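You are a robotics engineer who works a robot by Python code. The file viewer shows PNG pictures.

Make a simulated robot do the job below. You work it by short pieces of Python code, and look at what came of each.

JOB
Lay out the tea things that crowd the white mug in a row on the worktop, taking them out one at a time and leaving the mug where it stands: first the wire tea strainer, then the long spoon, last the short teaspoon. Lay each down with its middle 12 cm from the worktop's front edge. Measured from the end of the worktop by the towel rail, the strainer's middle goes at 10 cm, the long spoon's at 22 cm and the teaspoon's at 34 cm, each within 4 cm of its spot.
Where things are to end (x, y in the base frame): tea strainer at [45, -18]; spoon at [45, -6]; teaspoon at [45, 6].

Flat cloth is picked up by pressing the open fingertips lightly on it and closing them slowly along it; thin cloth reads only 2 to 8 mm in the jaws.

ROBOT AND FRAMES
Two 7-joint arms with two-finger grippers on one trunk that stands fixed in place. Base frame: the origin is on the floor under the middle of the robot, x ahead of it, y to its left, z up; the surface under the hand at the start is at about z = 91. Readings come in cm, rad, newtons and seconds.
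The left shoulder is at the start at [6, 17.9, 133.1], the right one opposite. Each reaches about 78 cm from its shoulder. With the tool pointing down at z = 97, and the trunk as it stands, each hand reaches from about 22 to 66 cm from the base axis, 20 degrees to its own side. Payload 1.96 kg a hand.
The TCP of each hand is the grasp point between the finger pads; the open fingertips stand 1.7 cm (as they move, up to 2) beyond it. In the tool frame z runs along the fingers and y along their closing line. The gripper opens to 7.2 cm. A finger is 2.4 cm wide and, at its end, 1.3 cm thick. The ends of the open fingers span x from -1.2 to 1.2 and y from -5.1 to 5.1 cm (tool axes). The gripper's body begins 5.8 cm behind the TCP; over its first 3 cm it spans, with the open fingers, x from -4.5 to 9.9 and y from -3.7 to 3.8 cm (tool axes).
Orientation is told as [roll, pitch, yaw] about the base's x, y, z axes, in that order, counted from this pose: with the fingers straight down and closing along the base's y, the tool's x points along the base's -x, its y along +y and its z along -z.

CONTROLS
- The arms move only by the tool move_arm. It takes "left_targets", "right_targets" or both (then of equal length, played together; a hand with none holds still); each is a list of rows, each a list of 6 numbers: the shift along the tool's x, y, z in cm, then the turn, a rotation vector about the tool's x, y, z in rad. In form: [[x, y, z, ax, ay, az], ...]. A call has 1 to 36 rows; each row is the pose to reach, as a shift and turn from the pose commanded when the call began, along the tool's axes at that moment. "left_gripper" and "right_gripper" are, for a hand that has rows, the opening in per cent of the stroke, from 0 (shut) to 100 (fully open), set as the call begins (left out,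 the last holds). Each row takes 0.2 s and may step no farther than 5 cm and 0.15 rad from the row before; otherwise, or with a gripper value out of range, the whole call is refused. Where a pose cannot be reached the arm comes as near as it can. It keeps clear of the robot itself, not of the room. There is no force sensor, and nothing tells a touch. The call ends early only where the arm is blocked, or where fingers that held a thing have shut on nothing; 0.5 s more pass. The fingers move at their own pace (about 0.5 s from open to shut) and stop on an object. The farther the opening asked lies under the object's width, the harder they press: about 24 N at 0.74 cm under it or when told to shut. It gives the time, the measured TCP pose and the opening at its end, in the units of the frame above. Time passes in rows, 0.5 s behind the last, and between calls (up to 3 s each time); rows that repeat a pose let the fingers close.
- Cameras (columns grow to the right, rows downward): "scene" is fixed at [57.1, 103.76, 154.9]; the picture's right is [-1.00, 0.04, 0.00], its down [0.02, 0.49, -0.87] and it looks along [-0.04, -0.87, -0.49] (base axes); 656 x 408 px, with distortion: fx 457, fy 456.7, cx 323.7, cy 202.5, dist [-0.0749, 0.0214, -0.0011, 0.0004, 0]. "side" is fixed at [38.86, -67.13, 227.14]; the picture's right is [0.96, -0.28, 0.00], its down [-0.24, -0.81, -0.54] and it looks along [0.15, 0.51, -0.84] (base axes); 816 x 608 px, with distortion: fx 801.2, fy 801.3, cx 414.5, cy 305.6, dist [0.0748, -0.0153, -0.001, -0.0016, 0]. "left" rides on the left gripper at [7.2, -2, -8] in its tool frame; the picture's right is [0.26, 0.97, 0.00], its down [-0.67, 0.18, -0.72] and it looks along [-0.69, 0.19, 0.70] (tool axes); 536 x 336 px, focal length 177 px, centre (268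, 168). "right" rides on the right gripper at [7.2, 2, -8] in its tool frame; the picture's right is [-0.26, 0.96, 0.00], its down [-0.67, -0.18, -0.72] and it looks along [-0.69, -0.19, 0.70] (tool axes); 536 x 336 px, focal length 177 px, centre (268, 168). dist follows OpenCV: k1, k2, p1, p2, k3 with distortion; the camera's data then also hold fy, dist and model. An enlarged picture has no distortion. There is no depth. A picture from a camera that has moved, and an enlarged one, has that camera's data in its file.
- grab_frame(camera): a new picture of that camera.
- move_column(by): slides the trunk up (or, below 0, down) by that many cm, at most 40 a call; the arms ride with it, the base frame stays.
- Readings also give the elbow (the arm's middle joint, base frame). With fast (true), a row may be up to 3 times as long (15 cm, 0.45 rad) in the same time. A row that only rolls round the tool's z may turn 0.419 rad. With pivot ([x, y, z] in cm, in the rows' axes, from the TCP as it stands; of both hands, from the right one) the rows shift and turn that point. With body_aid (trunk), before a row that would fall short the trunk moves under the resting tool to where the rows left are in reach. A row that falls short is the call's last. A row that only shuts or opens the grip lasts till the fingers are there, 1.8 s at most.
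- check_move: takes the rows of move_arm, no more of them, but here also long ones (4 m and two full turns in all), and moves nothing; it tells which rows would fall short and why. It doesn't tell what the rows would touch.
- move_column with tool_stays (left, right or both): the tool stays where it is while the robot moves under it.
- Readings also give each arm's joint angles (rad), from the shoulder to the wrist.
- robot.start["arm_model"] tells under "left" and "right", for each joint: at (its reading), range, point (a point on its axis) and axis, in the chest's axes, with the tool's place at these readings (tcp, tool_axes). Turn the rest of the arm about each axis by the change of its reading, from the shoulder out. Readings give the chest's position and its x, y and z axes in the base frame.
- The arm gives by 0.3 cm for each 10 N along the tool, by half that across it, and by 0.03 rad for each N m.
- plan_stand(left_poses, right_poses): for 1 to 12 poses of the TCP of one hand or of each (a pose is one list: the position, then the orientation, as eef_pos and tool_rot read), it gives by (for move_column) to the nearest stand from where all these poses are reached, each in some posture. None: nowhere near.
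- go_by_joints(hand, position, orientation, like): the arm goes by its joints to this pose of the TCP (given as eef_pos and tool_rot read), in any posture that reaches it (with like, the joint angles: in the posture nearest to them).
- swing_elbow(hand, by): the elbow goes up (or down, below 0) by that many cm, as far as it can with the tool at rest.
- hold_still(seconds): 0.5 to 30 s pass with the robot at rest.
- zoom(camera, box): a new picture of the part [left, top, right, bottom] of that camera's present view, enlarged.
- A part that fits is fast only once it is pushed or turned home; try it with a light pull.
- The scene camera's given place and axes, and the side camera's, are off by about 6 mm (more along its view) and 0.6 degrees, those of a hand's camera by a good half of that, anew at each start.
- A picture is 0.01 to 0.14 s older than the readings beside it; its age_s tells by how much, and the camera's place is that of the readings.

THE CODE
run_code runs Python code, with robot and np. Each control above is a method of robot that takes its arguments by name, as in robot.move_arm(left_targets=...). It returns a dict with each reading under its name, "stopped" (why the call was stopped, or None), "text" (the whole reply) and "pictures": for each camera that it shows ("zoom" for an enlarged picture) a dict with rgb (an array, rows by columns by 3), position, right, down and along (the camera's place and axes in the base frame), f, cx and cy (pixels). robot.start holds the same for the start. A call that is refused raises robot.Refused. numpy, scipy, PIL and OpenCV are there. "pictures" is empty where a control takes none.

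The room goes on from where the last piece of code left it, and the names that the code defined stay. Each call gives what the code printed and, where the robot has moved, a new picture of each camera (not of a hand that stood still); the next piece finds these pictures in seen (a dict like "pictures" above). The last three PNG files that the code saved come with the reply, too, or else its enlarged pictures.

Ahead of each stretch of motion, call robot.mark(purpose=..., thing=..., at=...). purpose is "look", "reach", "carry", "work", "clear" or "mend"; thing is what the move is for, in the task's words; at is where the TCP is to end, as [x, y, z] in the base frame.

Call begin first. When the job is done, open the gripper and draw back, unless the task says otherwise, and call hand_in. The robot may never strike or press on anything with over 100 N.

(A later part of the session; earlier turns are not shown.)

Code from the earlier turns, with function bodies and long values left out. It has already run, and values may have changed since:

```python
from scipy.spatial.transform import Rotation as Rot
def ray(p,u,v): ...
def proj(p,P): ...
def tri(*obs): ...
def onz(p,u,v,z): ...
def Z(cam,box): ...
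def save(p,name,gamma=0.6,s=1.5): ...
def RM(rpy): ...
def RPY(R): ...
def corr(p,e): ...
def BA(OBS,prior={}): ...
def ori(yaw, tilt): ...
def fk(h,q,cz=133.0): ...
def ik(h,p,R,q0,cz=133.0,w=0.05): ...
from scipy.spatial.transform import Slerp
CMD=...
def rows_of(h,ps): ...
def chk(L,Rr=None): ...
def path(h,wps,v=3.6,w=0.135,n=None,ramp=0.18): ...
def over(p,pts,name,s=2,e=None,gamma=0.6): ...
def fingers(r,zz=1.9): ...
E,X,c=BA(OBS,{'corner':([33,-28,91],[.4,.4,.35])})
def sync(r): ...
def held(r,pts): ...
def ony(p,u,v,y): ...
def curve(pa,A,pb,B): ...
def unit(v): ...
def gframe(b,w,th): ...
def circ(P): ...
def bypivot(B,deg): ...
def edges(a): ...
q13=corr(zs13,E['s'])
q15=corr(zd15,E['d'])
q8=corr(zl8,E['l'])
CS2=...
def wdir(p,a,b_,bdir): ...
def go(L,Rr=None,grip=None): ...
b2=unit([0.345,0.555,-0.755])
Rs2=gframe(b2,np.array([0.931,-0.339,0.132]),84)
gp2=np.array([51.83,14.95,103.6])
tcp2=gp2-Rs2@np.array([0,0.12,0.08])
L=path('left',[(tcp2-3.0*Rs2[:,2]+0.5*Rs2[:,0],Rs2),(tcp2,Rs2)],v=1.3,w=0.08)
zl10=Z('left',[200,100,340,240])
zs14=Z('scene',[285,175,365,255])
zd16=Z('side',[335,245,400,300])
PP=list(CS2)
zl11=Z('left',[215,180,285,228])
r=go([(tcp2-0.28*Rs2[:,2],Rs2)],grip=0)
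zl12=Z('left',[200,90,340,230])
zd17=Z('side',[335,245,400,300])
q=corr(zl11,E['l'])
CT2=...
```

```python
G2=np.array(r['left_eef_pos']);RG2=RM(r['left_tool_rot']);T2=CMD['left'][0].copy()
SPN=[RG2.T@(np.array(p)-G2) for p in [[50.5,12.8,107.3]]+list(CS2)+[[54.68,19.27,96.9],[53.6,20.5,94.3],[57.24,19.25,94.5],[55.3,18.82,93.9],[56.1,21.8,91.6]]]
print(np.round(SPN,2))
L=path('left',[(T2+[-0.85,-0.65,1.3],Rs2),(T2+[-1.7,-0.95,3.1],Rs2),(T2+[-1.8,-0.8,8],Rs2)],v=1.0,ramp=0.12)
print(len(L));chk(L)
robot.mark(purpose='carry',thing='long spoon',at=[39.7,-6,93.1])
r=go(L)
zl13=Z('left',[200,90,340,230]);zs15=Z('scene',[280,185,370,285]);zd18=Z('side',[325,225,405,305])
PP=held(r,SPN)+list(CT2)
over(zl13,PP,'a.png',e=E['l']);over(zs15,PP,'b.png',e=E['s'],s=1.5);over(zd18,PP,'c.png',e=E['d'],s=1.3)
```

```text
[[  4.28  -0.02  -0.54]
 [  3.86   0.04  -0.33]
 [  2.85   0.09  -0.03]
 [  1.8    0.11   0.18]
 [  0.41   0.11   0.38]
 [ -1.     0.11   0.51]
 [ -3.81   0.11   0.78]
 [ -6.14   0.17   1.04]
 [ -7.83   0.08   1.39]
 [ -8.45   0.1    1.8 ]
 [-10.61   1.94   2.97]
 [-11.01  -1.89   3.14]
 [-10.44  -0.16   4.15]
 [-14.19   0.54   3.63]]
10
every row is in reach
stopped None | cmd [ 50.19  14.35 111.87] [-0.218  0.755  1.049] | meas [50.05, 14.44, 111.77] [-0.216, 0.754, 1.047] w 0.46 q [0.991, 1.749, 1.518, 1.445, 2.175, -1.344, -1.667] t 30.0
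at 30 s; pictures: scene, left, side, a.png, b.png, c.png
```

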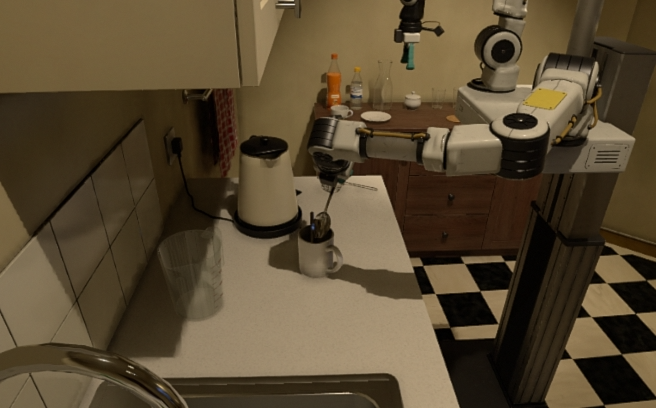

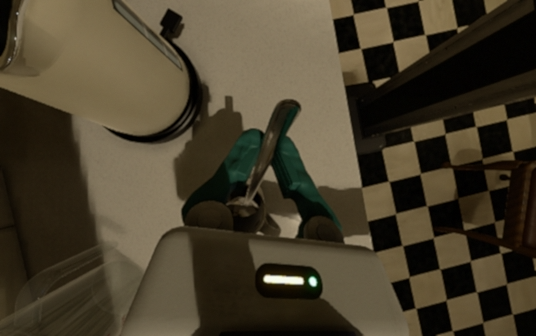

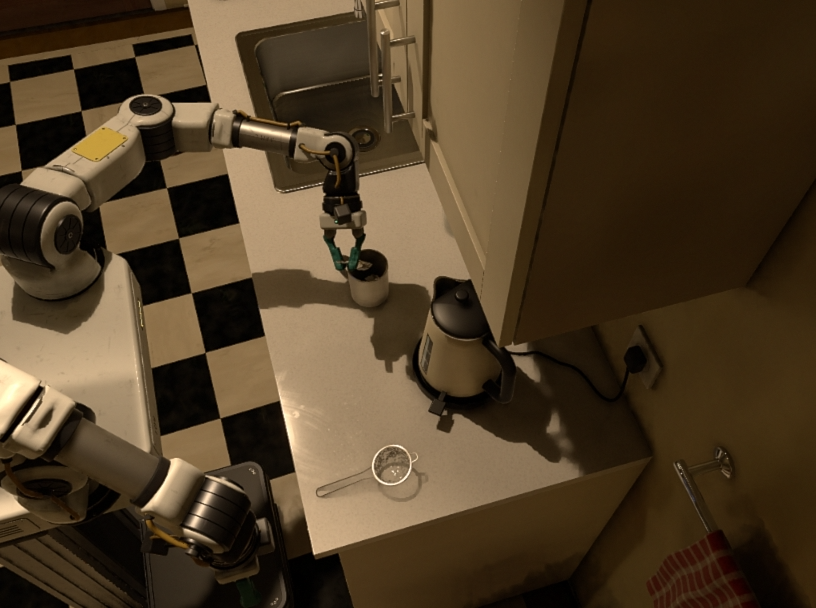

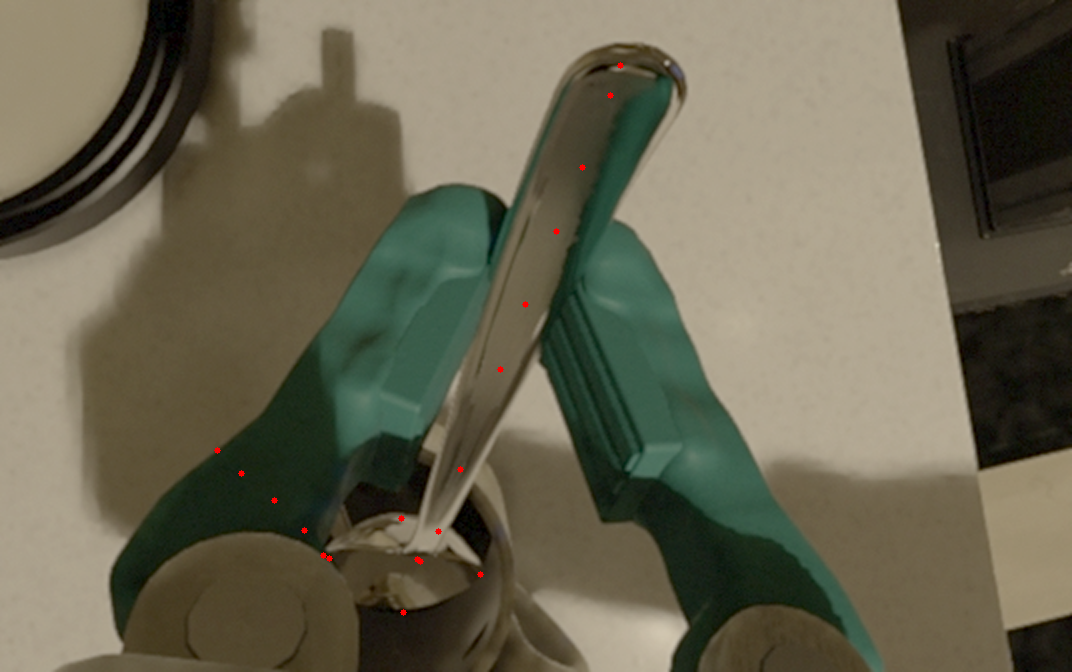

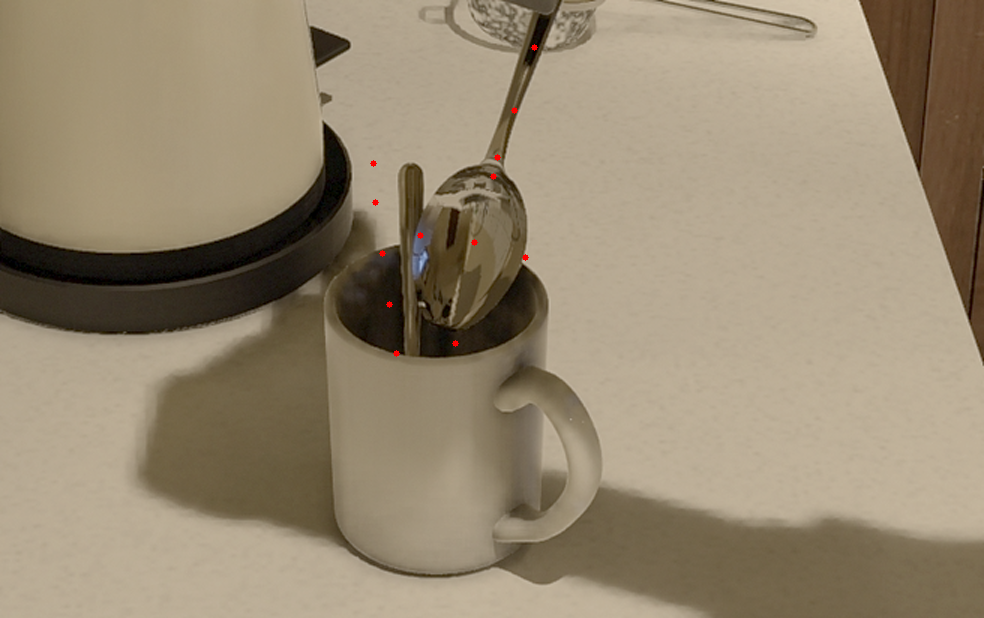

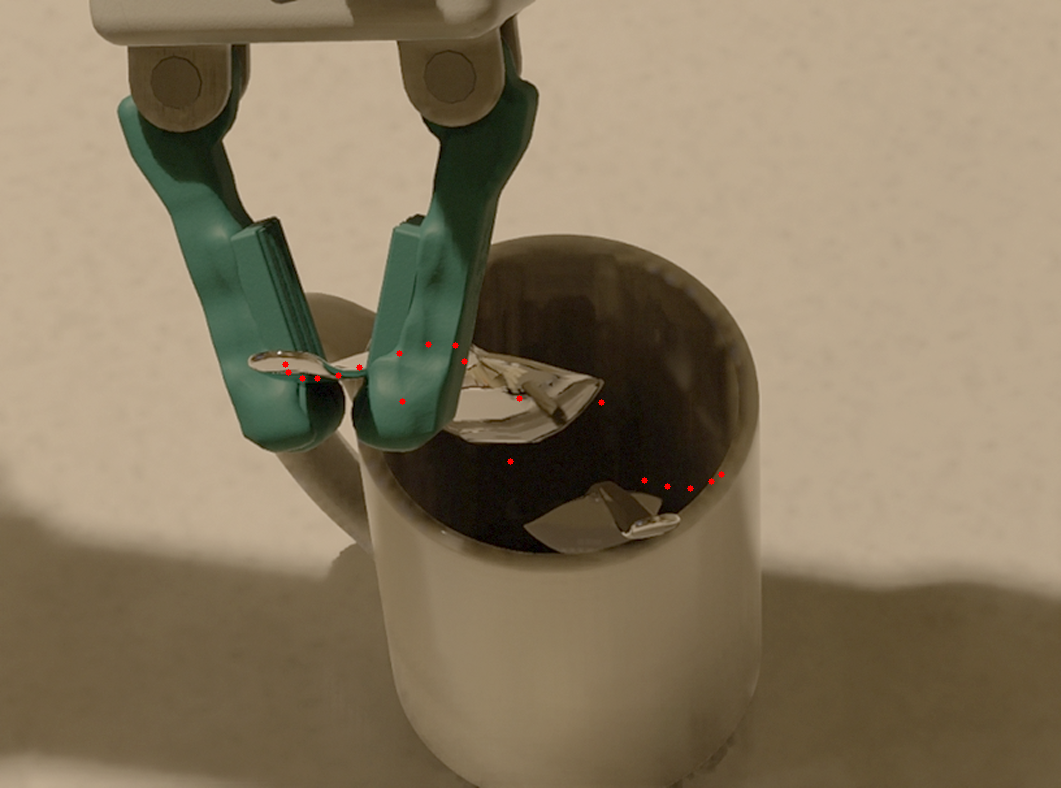

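```python
SPN2=np.array(SPN);SPN2[:,2]-=np.interp(SPN2[:,0],[-14,-10,0,4],[.45,.35,.05,.05])
Rp=ori(0,9);sl=Slerp([0,1],Rot.from_matrix([Rs2,Rp]))
L=path('left',[([48.7,14.0,115.0],sl(0.03).as_matrix()),([43.5,10,113],sl(0.3).as_matrix()),([40.2,-3.5,101.5],sl(0.88).as_matrix()),([40,-6,96.2],Rp)],v=2.8,w=0.11)
L=L[:-1]+[(np.array([40,-6,z]),Rp) for z in(95.4,94.4,93.7,93.3)]
def clear(L,pts):
    out=[]
    for p,R in L:
        W=p+pts@R.T
        dm=np.hypot(np.maximum(np.hypot(W[:,0]-54.8,W[:,1]-20)-4,0),np.maximum(W[:,2]-100.5,0)).min()
        dt=np.linalg.norm(W-[55.7,15.3,103.5],axis=1).min()
        dk=(np.hypot(W[:,0]-66.5,W[:,1]+1)-8.5).min()
        out.append([*p,dm,dt,dk,W[:,2].min()])
    print(np.round(out,1))
clear(L,SPN2);chk(L)
```

```text
[[ 50.   14.3 112.4   0.    3.4  13.7 100.4]
 [ 49.6  14.3 113.7   1.2   3.6  14.  101.7]
 [ 48.4  13.9 115.    2.8   4.2  14.3 103.3]
 [ 46.9  13.1 114.7   3.1   4.2  14.1 103.6]
 [ 45.2  11.9 114.1   3.2   4.3  13.6 103.7]
 [ 43.9  10.6 113.3   3.3   4.4  12.8 103.8]
 [ 43.1   9.2 112.6   3.3   3.4  11.7 103.8]
 [ 42.5   7.7 111.6   3.7   3.1  10.4 103.6]
 [ 42.    5.9 110.4   5.    4.1   9.1 103.3]
 [ 41.5   4.  109.    6.8   6.1   8.  102.8]
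 [ 41.1   2.1 107.4   9.1   8.5   6.7 102.2]
 [ 40.7   0.2 105.8  11.6  11.1   5.2 101.2]
 [ 40.4  -1.5 104.   14.1  13.8   4.2 100.1]
 [ 40.2  -3.  102.1  16.1  16.2   3.7  98.9]
 [ 40.1  -4.4 100.   18.   18.4   3.7  97.2]
 [ 40.   -5.3  98.   19.3  20.1   3.9  95.6]
 [ 40.   -5.8  96.7  20.1  21.1   4.2  94.5]
 [ 40.   -6.   95.4  20.4  21.9   4.3  93.3]
 [ 40.   -6.   94.4  20.4  22.3   4.3  92.3]
 [ 40.   -6.   93.7  20.4  22.6   4.3  91.6]
 [ 40.   -6.   93.3  20.4  22.8   4.3  91.2]]
every row is in reach
at 30 s; pictures: scene, side
```

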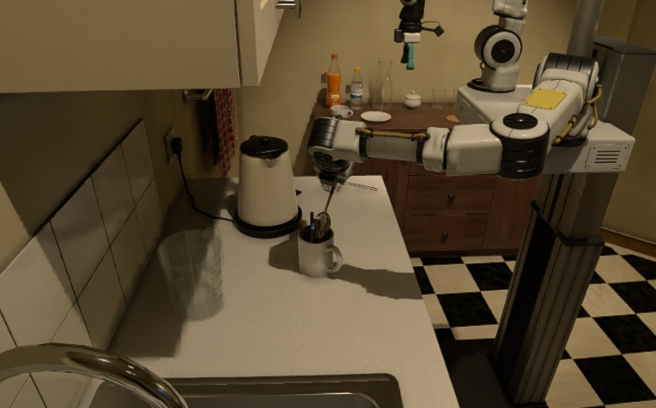

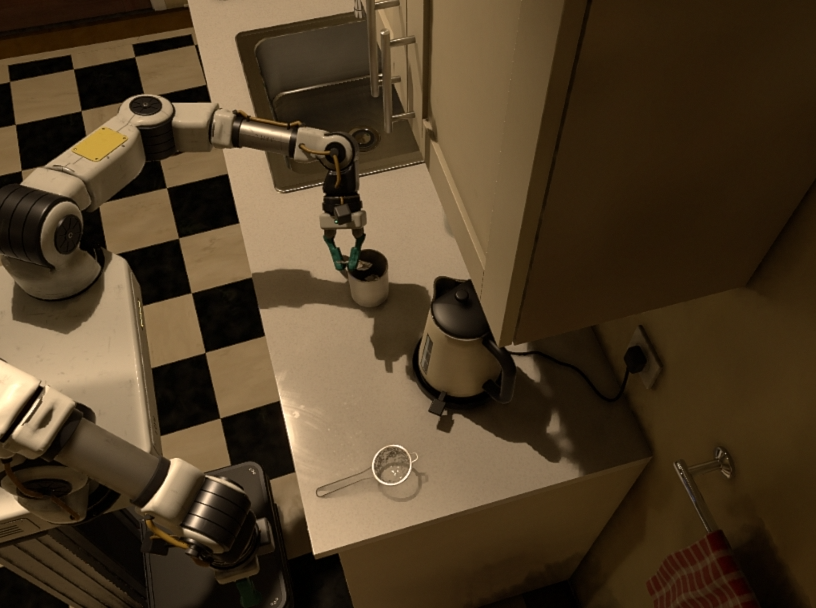

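```python
robot.mark(purpose='carry',thing='long spoon',at=[40,-6,93.3])
r=go(L)
zl14=Z('left',[200,90,340,230]);zs16=Z('scene',[305,175,395,230]);zd19=Z('side',[285,385,415,480])
PP=held(r,SPN2)
over(zl14,PP,'a.png',e=E['l']);over(zs16,PP,'b.png',e=E['s'],s=2);over(zd19,PP,'c.png',e=E['d'],s=1.3)
```

```text
stopped None | cmd [40.  -6.  93.3] [ 0.    -0.157  0.   ] | meas [39.92, -5.99, 93.1] [-0.002, -0.16, -0.001] w 0.43 q [0.216, 1.693, 1.025, 1.667, 1.185, -1.045, -1.511] t 35.0
at 35 s; pictures: scene, left, side, a.png, b.png, c.png
```

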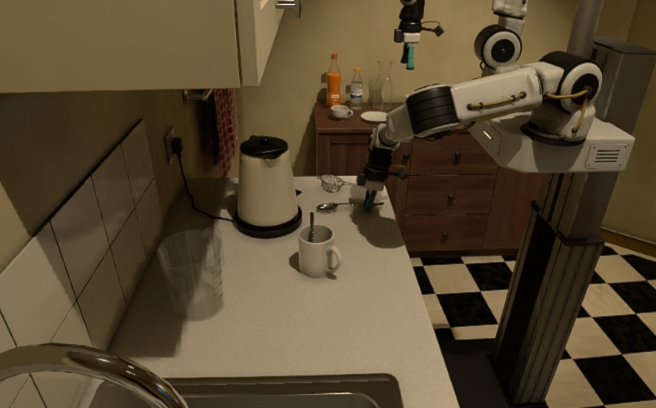

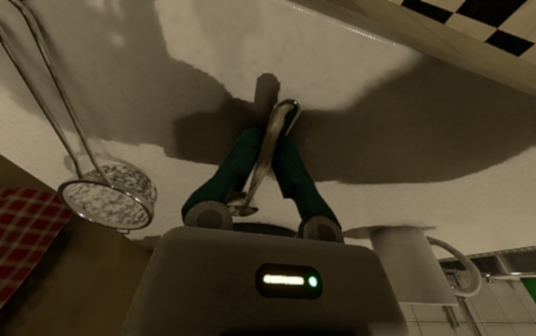

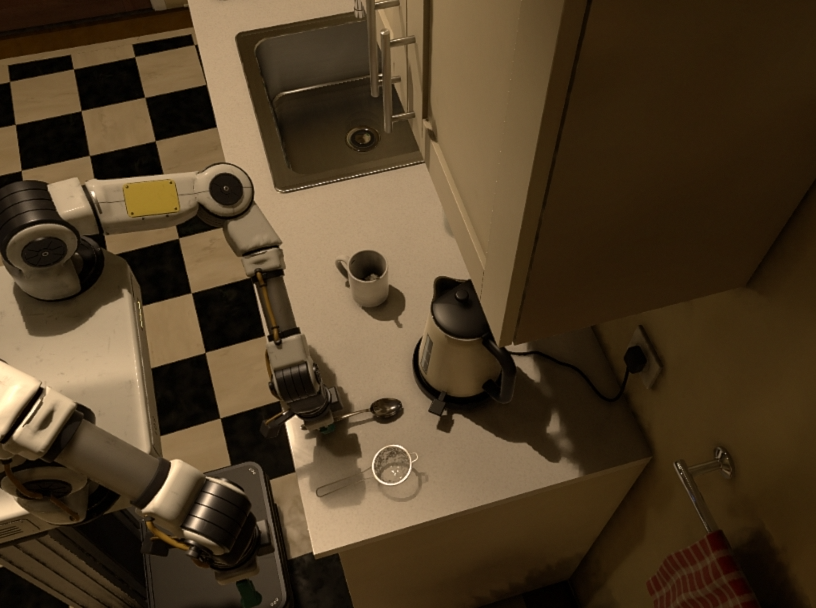

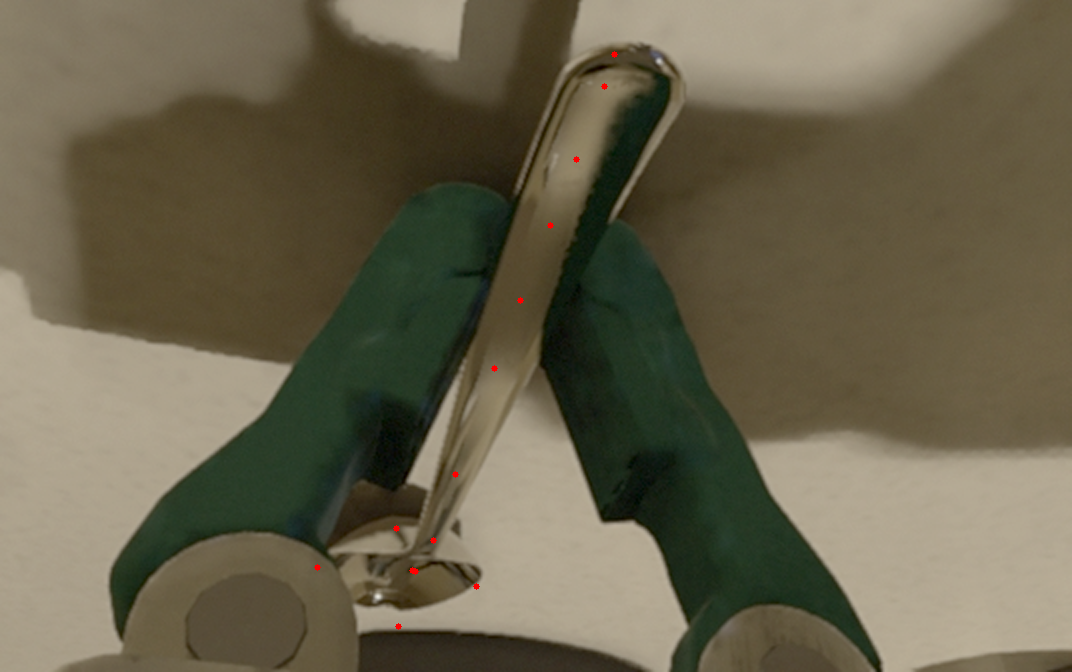

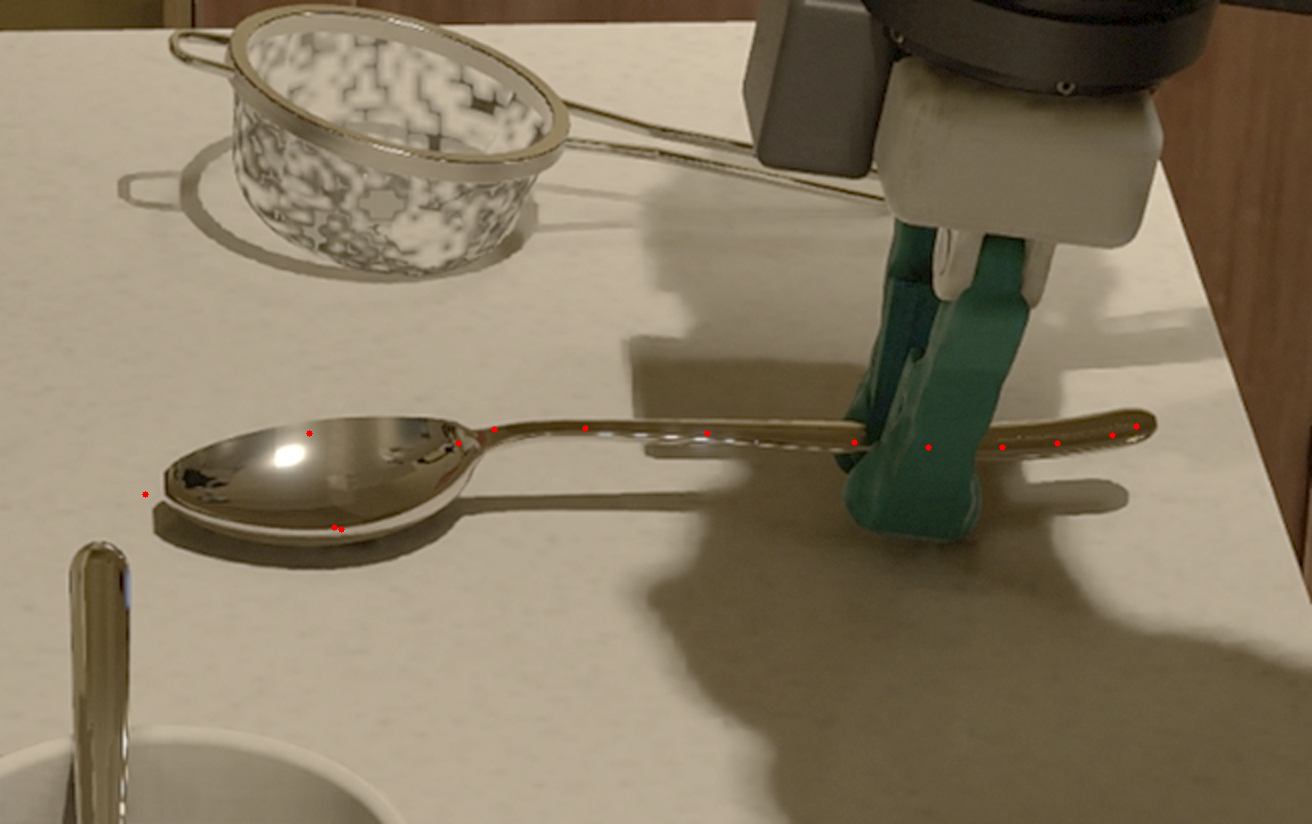

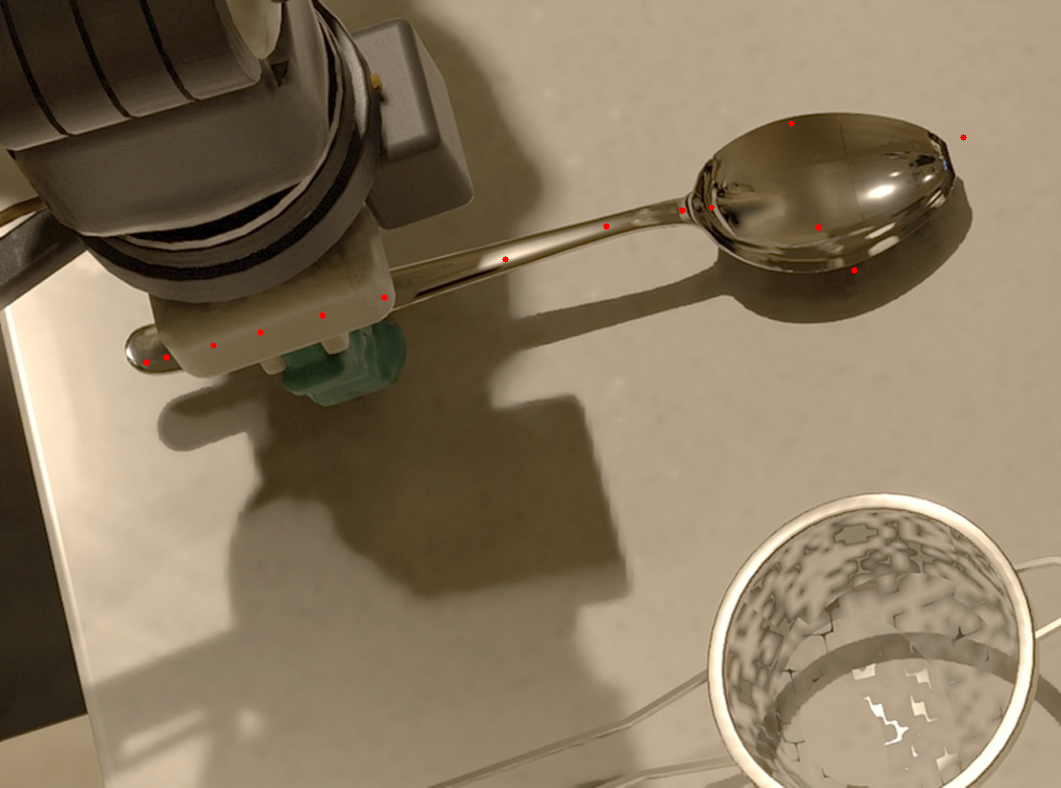

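```python
robot.mark(purpose='clear',thing='long spoon',at=[39.5,-6,99])
r=go([CMD['left']],grip=42)
zs17=Z('scene',[305,175,395,230]);save(zs17,'a.png',s=1.5)
zs18=Z('scene',[294,206,338,248]);save(zs18,'b.png',s=1.8,gamma=0.5)
zd20=Z('side',[358,258,394,288]);save(zd20,'c.png',s=1.3,gamma=0.5)
```

```text
stopped None | cmd [40.  -6.  93.3] [ 0.    -0.157  0.   ] | meas [40.03, -5.87, 93.16] [0.0, -0.16, -0.001] w 3.0 q [0.216, 1.693, 1.023, 1.663, 1.187, -1.044, -1.515] t 36.0
at 36 s; pictures: scene, left, side, a.png, b.png, c.png
```

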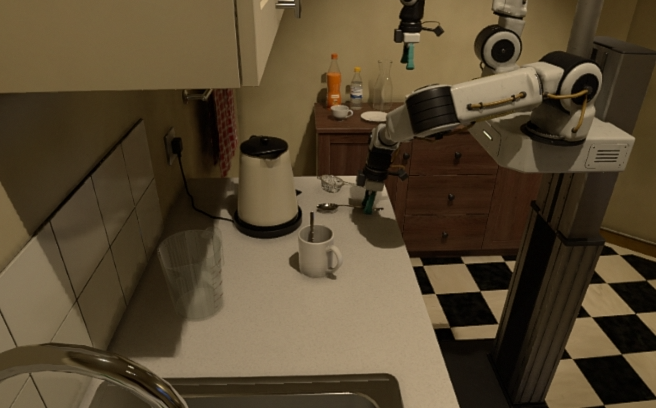

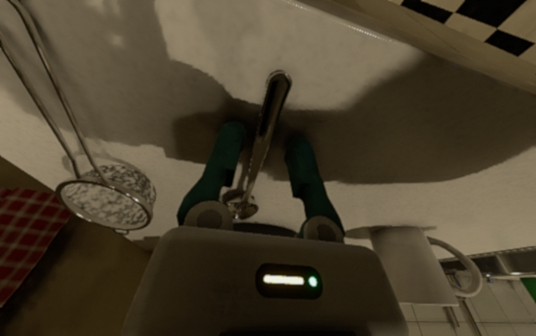

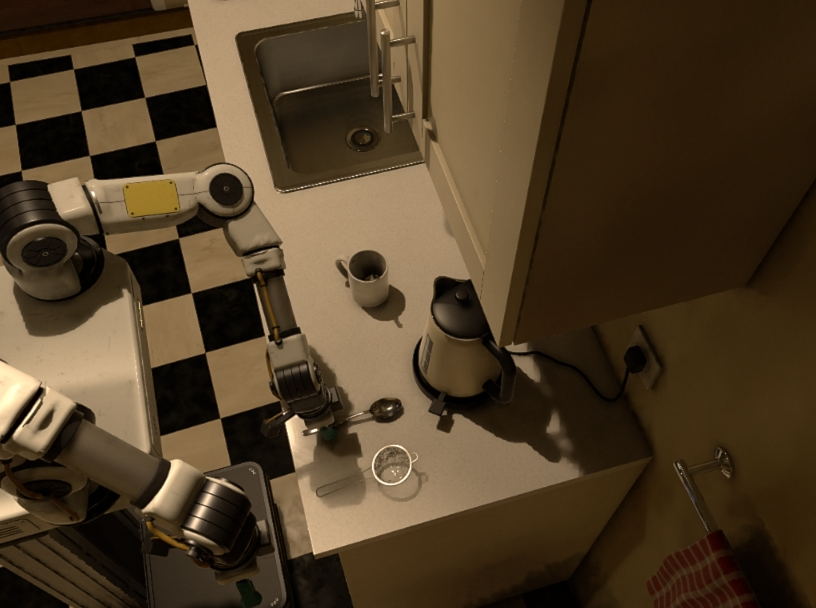

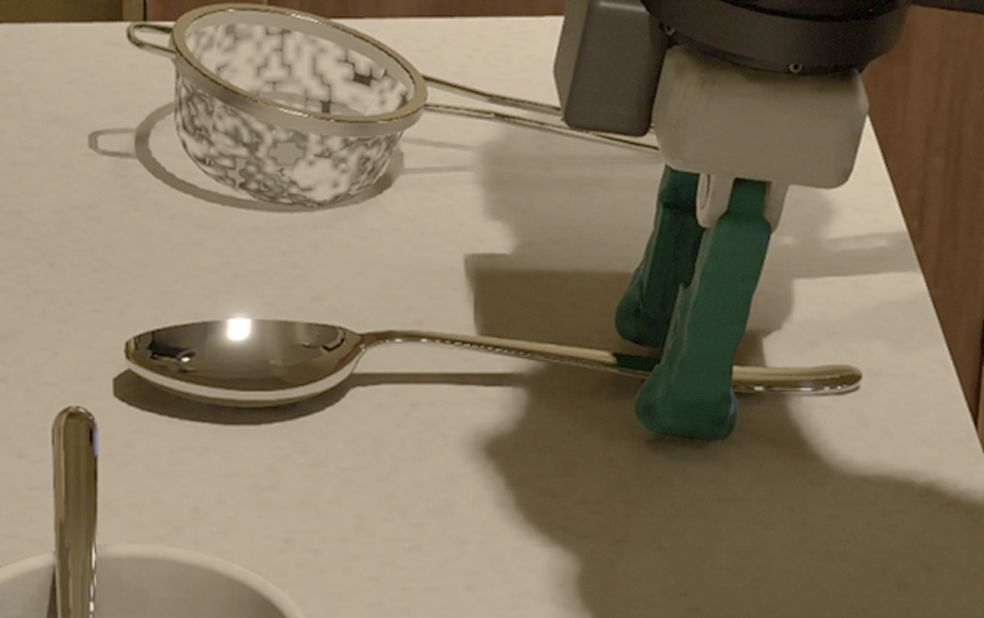

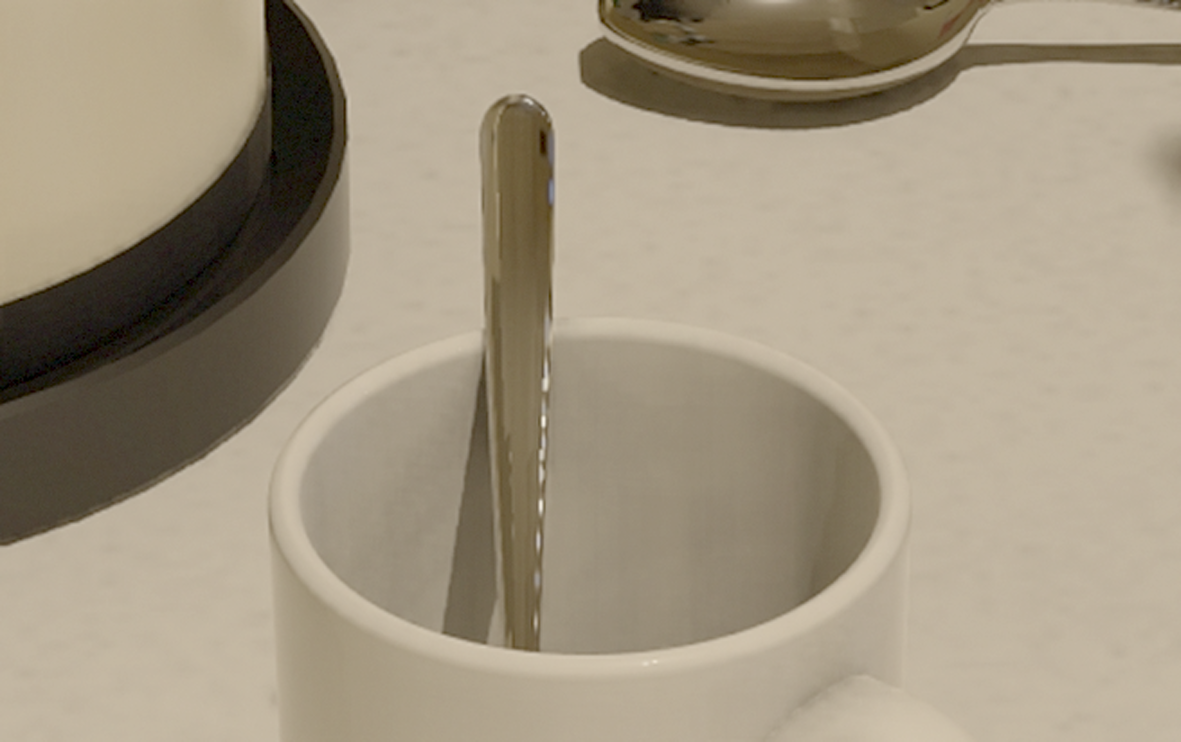

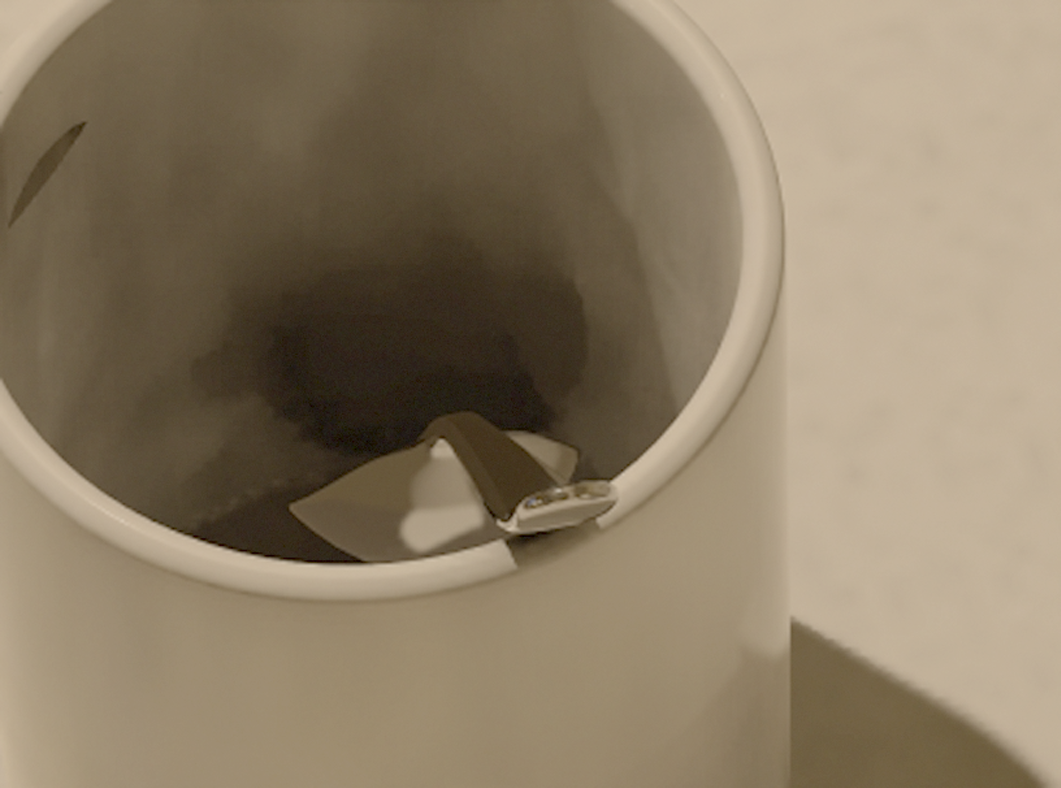

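```python
q18=corr(zs18,E['s']);q20=corr(zd20,E['d'])
pairs=[((518,98),(568,490)),((518,150),(566,507)),((518,210),(562,514)),((518,270),(555,514)),((519,340),(543,508)),((520,480),(505,468)),((522,648),(460,424))]
CT3=[]
for a,b_ in pairs:
    x,e=tri((q18,a[0]/1.8,a[1]/1.8),(q20,b_[0]/1.3,b_[1]/1.3));CT3.append(x);print(x,e)
CT3=np.array(CT3);b3=unit(CT3[3]-CT3[1]);w3=wdir(q20,(514/1.3,516/1.3),(618/1.3,490/1.3),b3);print(b3,w3,wdir(q20,(291/1.3,508/1.3),(578/1.3,452/1.3),b3))
print('widths',[np.linalg.norm(ony(q18,a/1.8,v/1.8,y)-ony(q18,b/1.8,v/1.8,y)).round(2) for a,b,v,y in[(480,556,140,15),(483,554,230,15.6),(486,552,340,16.5)]])
for z in(100.1,100.3,100.5):
    print(z,circ([onz(q18,u/1.8,v/1.8,z) for u,v in[(285,500),(350,395),(600,322),(800,375),(895,500),(820,610),(600,665),(380,620)]]),circ([onz(q20,u/1.3,v/1.3,z) for u,v in[(30,450),(150,545),(350,580),(480,565),(680,440),(762,250),(720,80)]]))
```

```text
[ 55.56  15.05 103.19] [0.01, 0.01]
[ 55.57  15.29 102.57] [0.01, 0.01]
[ 55.6   15.66 101.91] [0.0, 0.0]
[ 55.61  16.1  101.28] [0.01, 0.01]
[ 55.62  16.65 100.58] [0.01, 0.01]
[55.6  18.   99.34] [0.04, 0.04]
[55.57 19.59 97.86] [0.09, 0.09]
[ 0.0262511   0.53158487 -0.84659813] [ 0.99963346 -0.00835019  0.02575325] [ 0.99863788 -0.05214626 -0.00177749]
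widths [np.float64(0.97), np.float64(0.9), np.float64(0.84)]
100.1 (array([54.78, 19.42]), np.float64(3.82)) (array([54.79, 20.33]), np.float64(3.78))
100.3 (array([54.79, 19.72]), np.float64(3.8)) (array([54.77, 20.19]), np.float64(3.78))
100.5 (array([54.79, 20.03]), np.float64(3.79)) (array([54.75, 20.05]), np.float64(3.77))
at 36 s; pictures: none, as the robot has not moved
```

```python
Rs3=gframe([0.02,0.5,-0.866],np.array([0.9995,-0.02,0.015]),86);gp3=np.array([55.59,15.55,102.1])
tcp3=gp3-Rs3@np.array([0,0.12,0.38]);print(tcp3,RPY(Rs3))
ang=np.linspace(0,2*np.pi,200);RIM=np.vstack([np.c_[54.77+rr*np.cos(ang),20.05+rr*np.sin(ang),np.full(200,z)] for rr,z in((3.56,100.4),(3.78,100.55),(4.0,100.4),(4.0,99.5))])
def boxd(P,lo,hi): return np.linalg.norm(np.maximum(np.maximum(np.array(lo)-P,P-np.array(hi)),0),axis=1).min()
def handclear(p,R,pts,w=3.0):
    Q=(pts-p)@R;Q2=Q.copy();Q2[:,1]=abs(Q2[:,1])
    return round(boxd(Q2,[-1.2,w/2,-5.8],[1.2,w/2+1.6,1.9]),2),round(boxd(Q,[-4.5,-3.8,-14],[9.9,3.8,-5.8]),2)
print('at grip',handclear(tcp3,Rs3,RIM),handclear(tcp3,Rs3,RIM,0.3))
pre3=tcp3-3.3*Rs3[:,2]+0.8*Rs3[:,0]
sl=Slerp([0,1],Rot.from_matrix([Rp,Rs3]))
L=path('left',[([39.6,-5.8,98.5],Rp),([45,7,107],sl(0.5).as_matrix()),([53.3,17.3,107.8],sl(0.92).as_matrix()),(pre3,Rs3)])
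for p,R in L[-9:]: print(p.round(1),handclear(p,R,RIM),handclear(p,R,CT3))
chk(L)
robot.mark(purpose='reach',thing='teaspoon',at=[round(float(x),1) for x in tcp3])
if min(min(handclear(p,R,np.vstack([RIM,CT3]))) for p,R in L)>1.3:
    r=go(L)
    zl15=Z('left',[200,100,340,240]);zs19=Z('scene',[285,185,365,265]);zd21=Z('side',[342,240,407,295])
    PP=list(CT3)+list(RIM[200:400:10])
    over(zl15,PP,'a.png',e=E['l'],gamma=0.5);over(zs19,PP,'b.png',e=E['s'],s=1.5);over(zd21,PP+fingers(r),'c.png',e=E['d'],s=1.5,gamma=0.5)
```

```text
[ 55.71316273  15.86276068 102.31403669] [-0.02217495  0.97704465  1.53390916]
at grip (np.float64(0.48), np.float64(1.24)) (np.float64(0.47), np.float64(1.24))
[ 45.8   8.5 107.2] (np.float64(11.13), np.float64(10.03)) (np.float64(10.94), np.float64(8.98))
[ 47.   10.4 107.4] (np.float64(9.57), np.float64(9.17)) (np.float64(8.78), np.float64(7.76))
[ 48.3  12.4 107.5] (np.float64(7.96), np.float64(8.54)) (np.float64(6.64), np.float64(7.36))
[ 49.7  14.2 107.7] (np.float64(6.48), np.float64(8.09)) (np.float64(4.62), np.float64(7.95))
[ 51.3  15.9 107.8] (np.float64(5.54), np.float64(7.73)) (np.float64(3.11), np.float64(9.09))
[ 53.   17.1 107.8] (np.float64(5.08), np.float64(7.39)) (np.float64(2.87), np.float64(10.13))
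[ 54.4  17.8 106.7] (np.float64(4.0), np.float64(6.09)) (np.float64(2.39), np.float64(10.06))
[ 55.3  18.1 105.4] (np.float64(2.68), np.float64(4.66)) (np.float64(2.18), np.float64(9.15))
[ 55.7  18.2 104.8] (np.float64(2.2), np.float64(4.12)) (np.float64(2.1), np.float64(8.75))
every row is in reach
stopped None | cmd [ 55.72  18.15 104.82] [-0.022  0.977  1.534] | meas [55.82, 18.18, 104.88] [-0.027, 0.977, 1.529] w 3.0 q [0.85, 1.932, 1.541, 0.948, 2.297, -1.337, -1.714] t 41.3
at 41 s; pictures: scene, left, side, a.png, b.png, c.png
```

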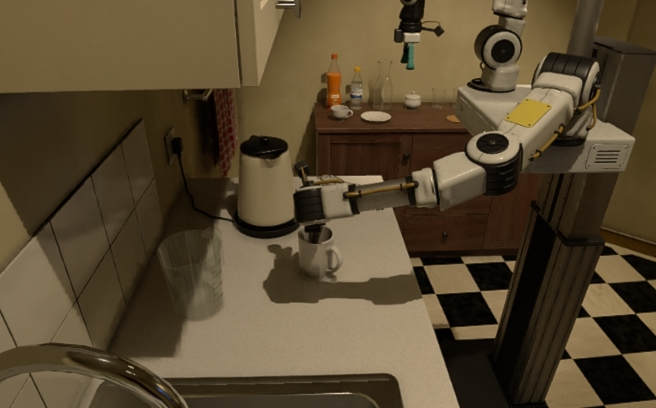

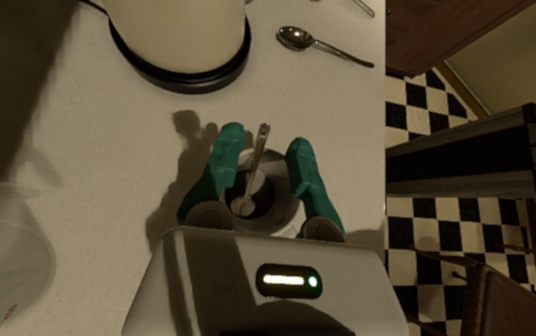

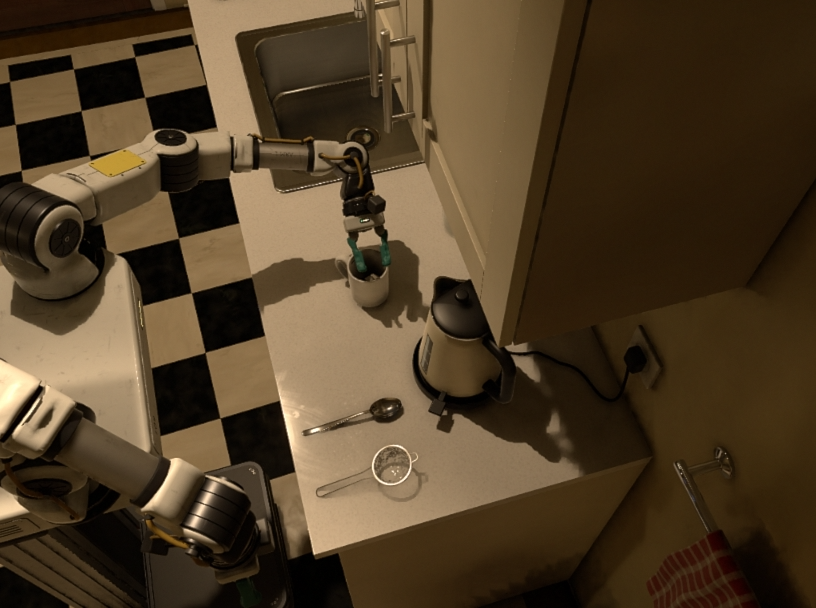

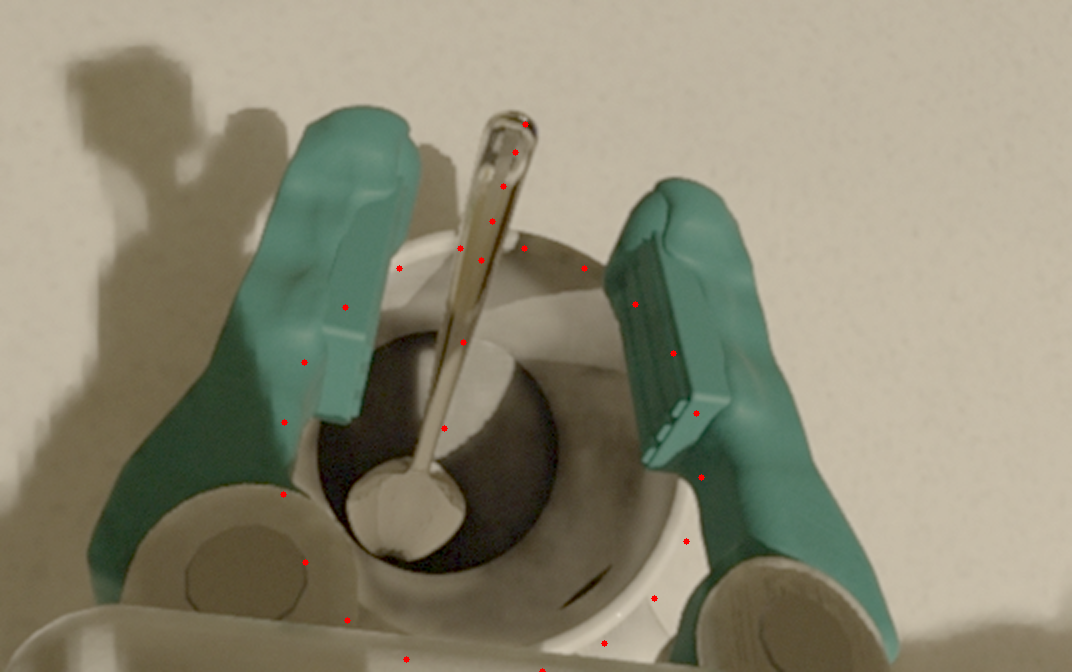

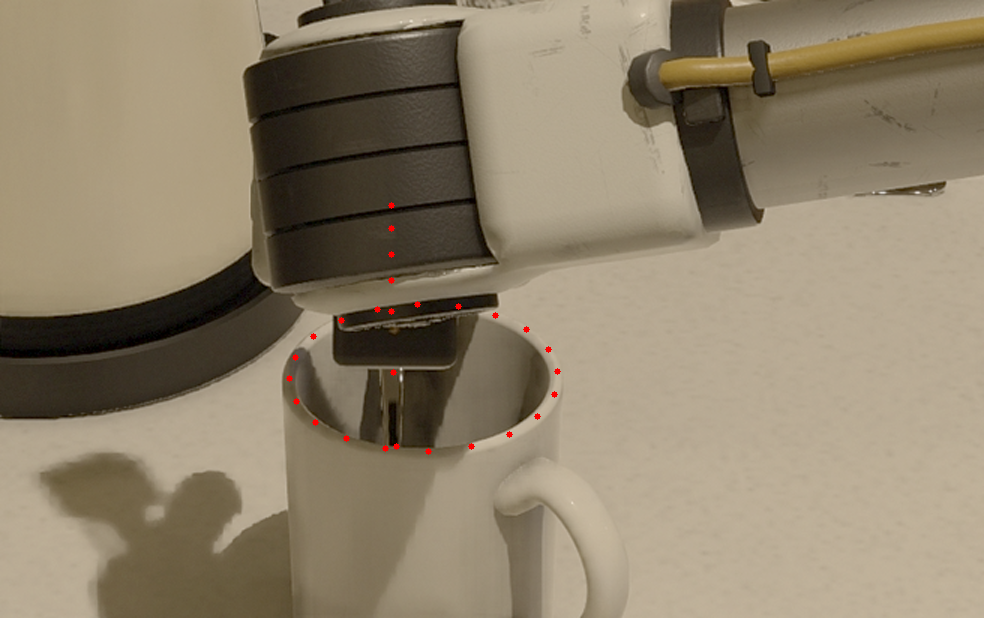

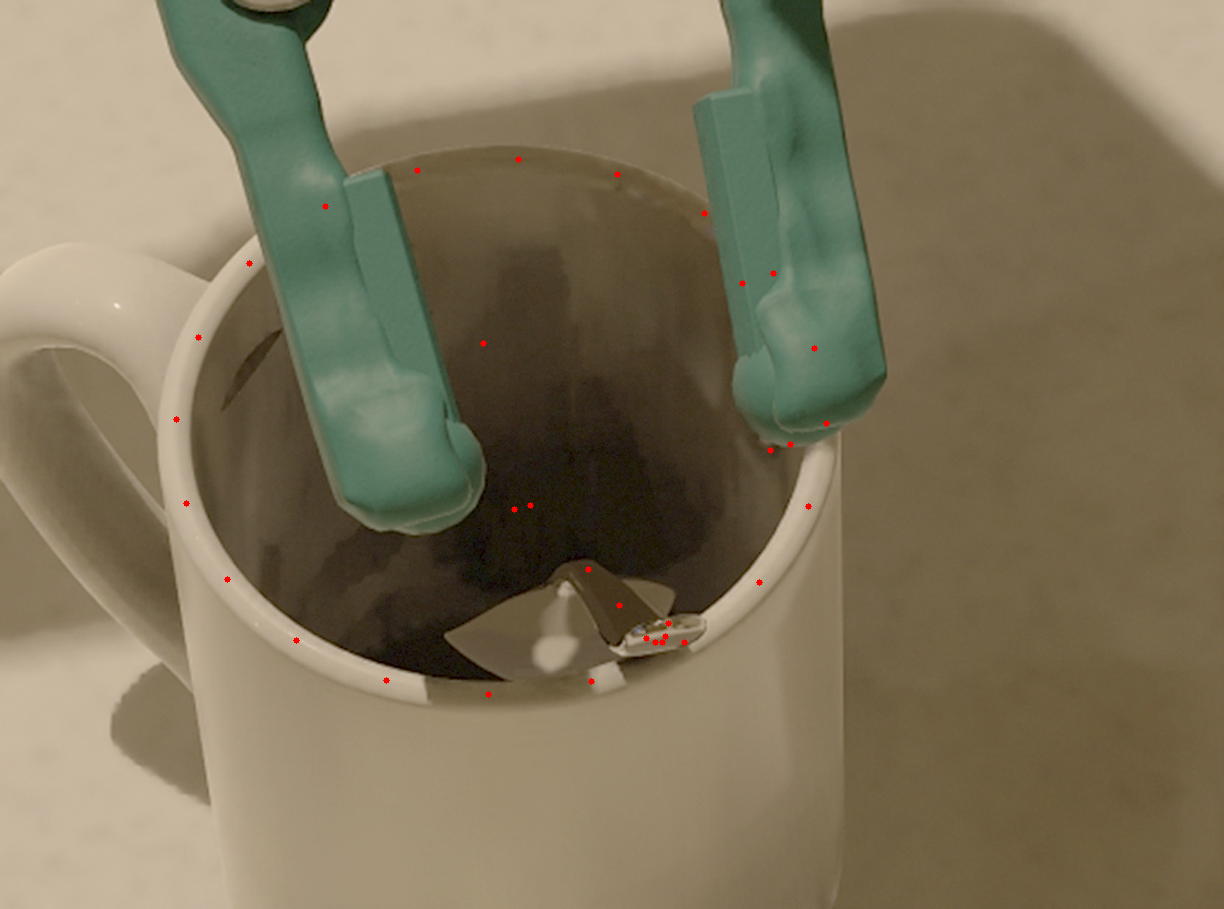

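```python
q21=corr(zd21,E['d']);pm=np.array(r['left_eef_pos'])
o,d=ray(q21,609/1.5,427/1.5);crest=o+d*((pm-o)@Rs3[:,0])/(d@Rs3[:,0]);print('crest in tool',Rs3.T@(crest-pm))
move=gp3+0.76*Rs3[:,2]-crest;tgt=CMD['left'][0]+move;print(Rs3.T@move,tgt,handclear(pm+move,Rs3,RIM))
robot.mark(purpose='reach',thing='teaspoon',at=[round(float(x),1) for x in tgt])
r=go(path('left',[(tgt,Rs3)],v=1.2))
zl16=Z('left',[200,100,340,240]);zd22=Z('side',[342,245,407,300])
over(zl16,PP,'a.png',e=E['l'],gamma=0.5);over(zd22,PP,'c.png',e=E['d'],s=1.5,gamma=0.5)
```

```text
crest in tool [1.16110198e-14 3.34791470e-01 1.25290481e+00]
[-0.8290336  -0.11902754  3.2439855 ] [ 55.83323037  15.92322099 102.32277981] (np.float64(0.47), np.float64(1.3))
stopped None | cmd [ 55.83  15.92 102.32] [-0.022  0.977  1.534] | meas [55.83, 16.03, 102.17] [-0.026, 0.978, 1.532] w 3.0 q [0.792, 1.981, 1.532, 0.899, 2.286, -1.293, -1.744] t 42.4
at 42 s; pictures: scene, left, side, a.png, c.png
```

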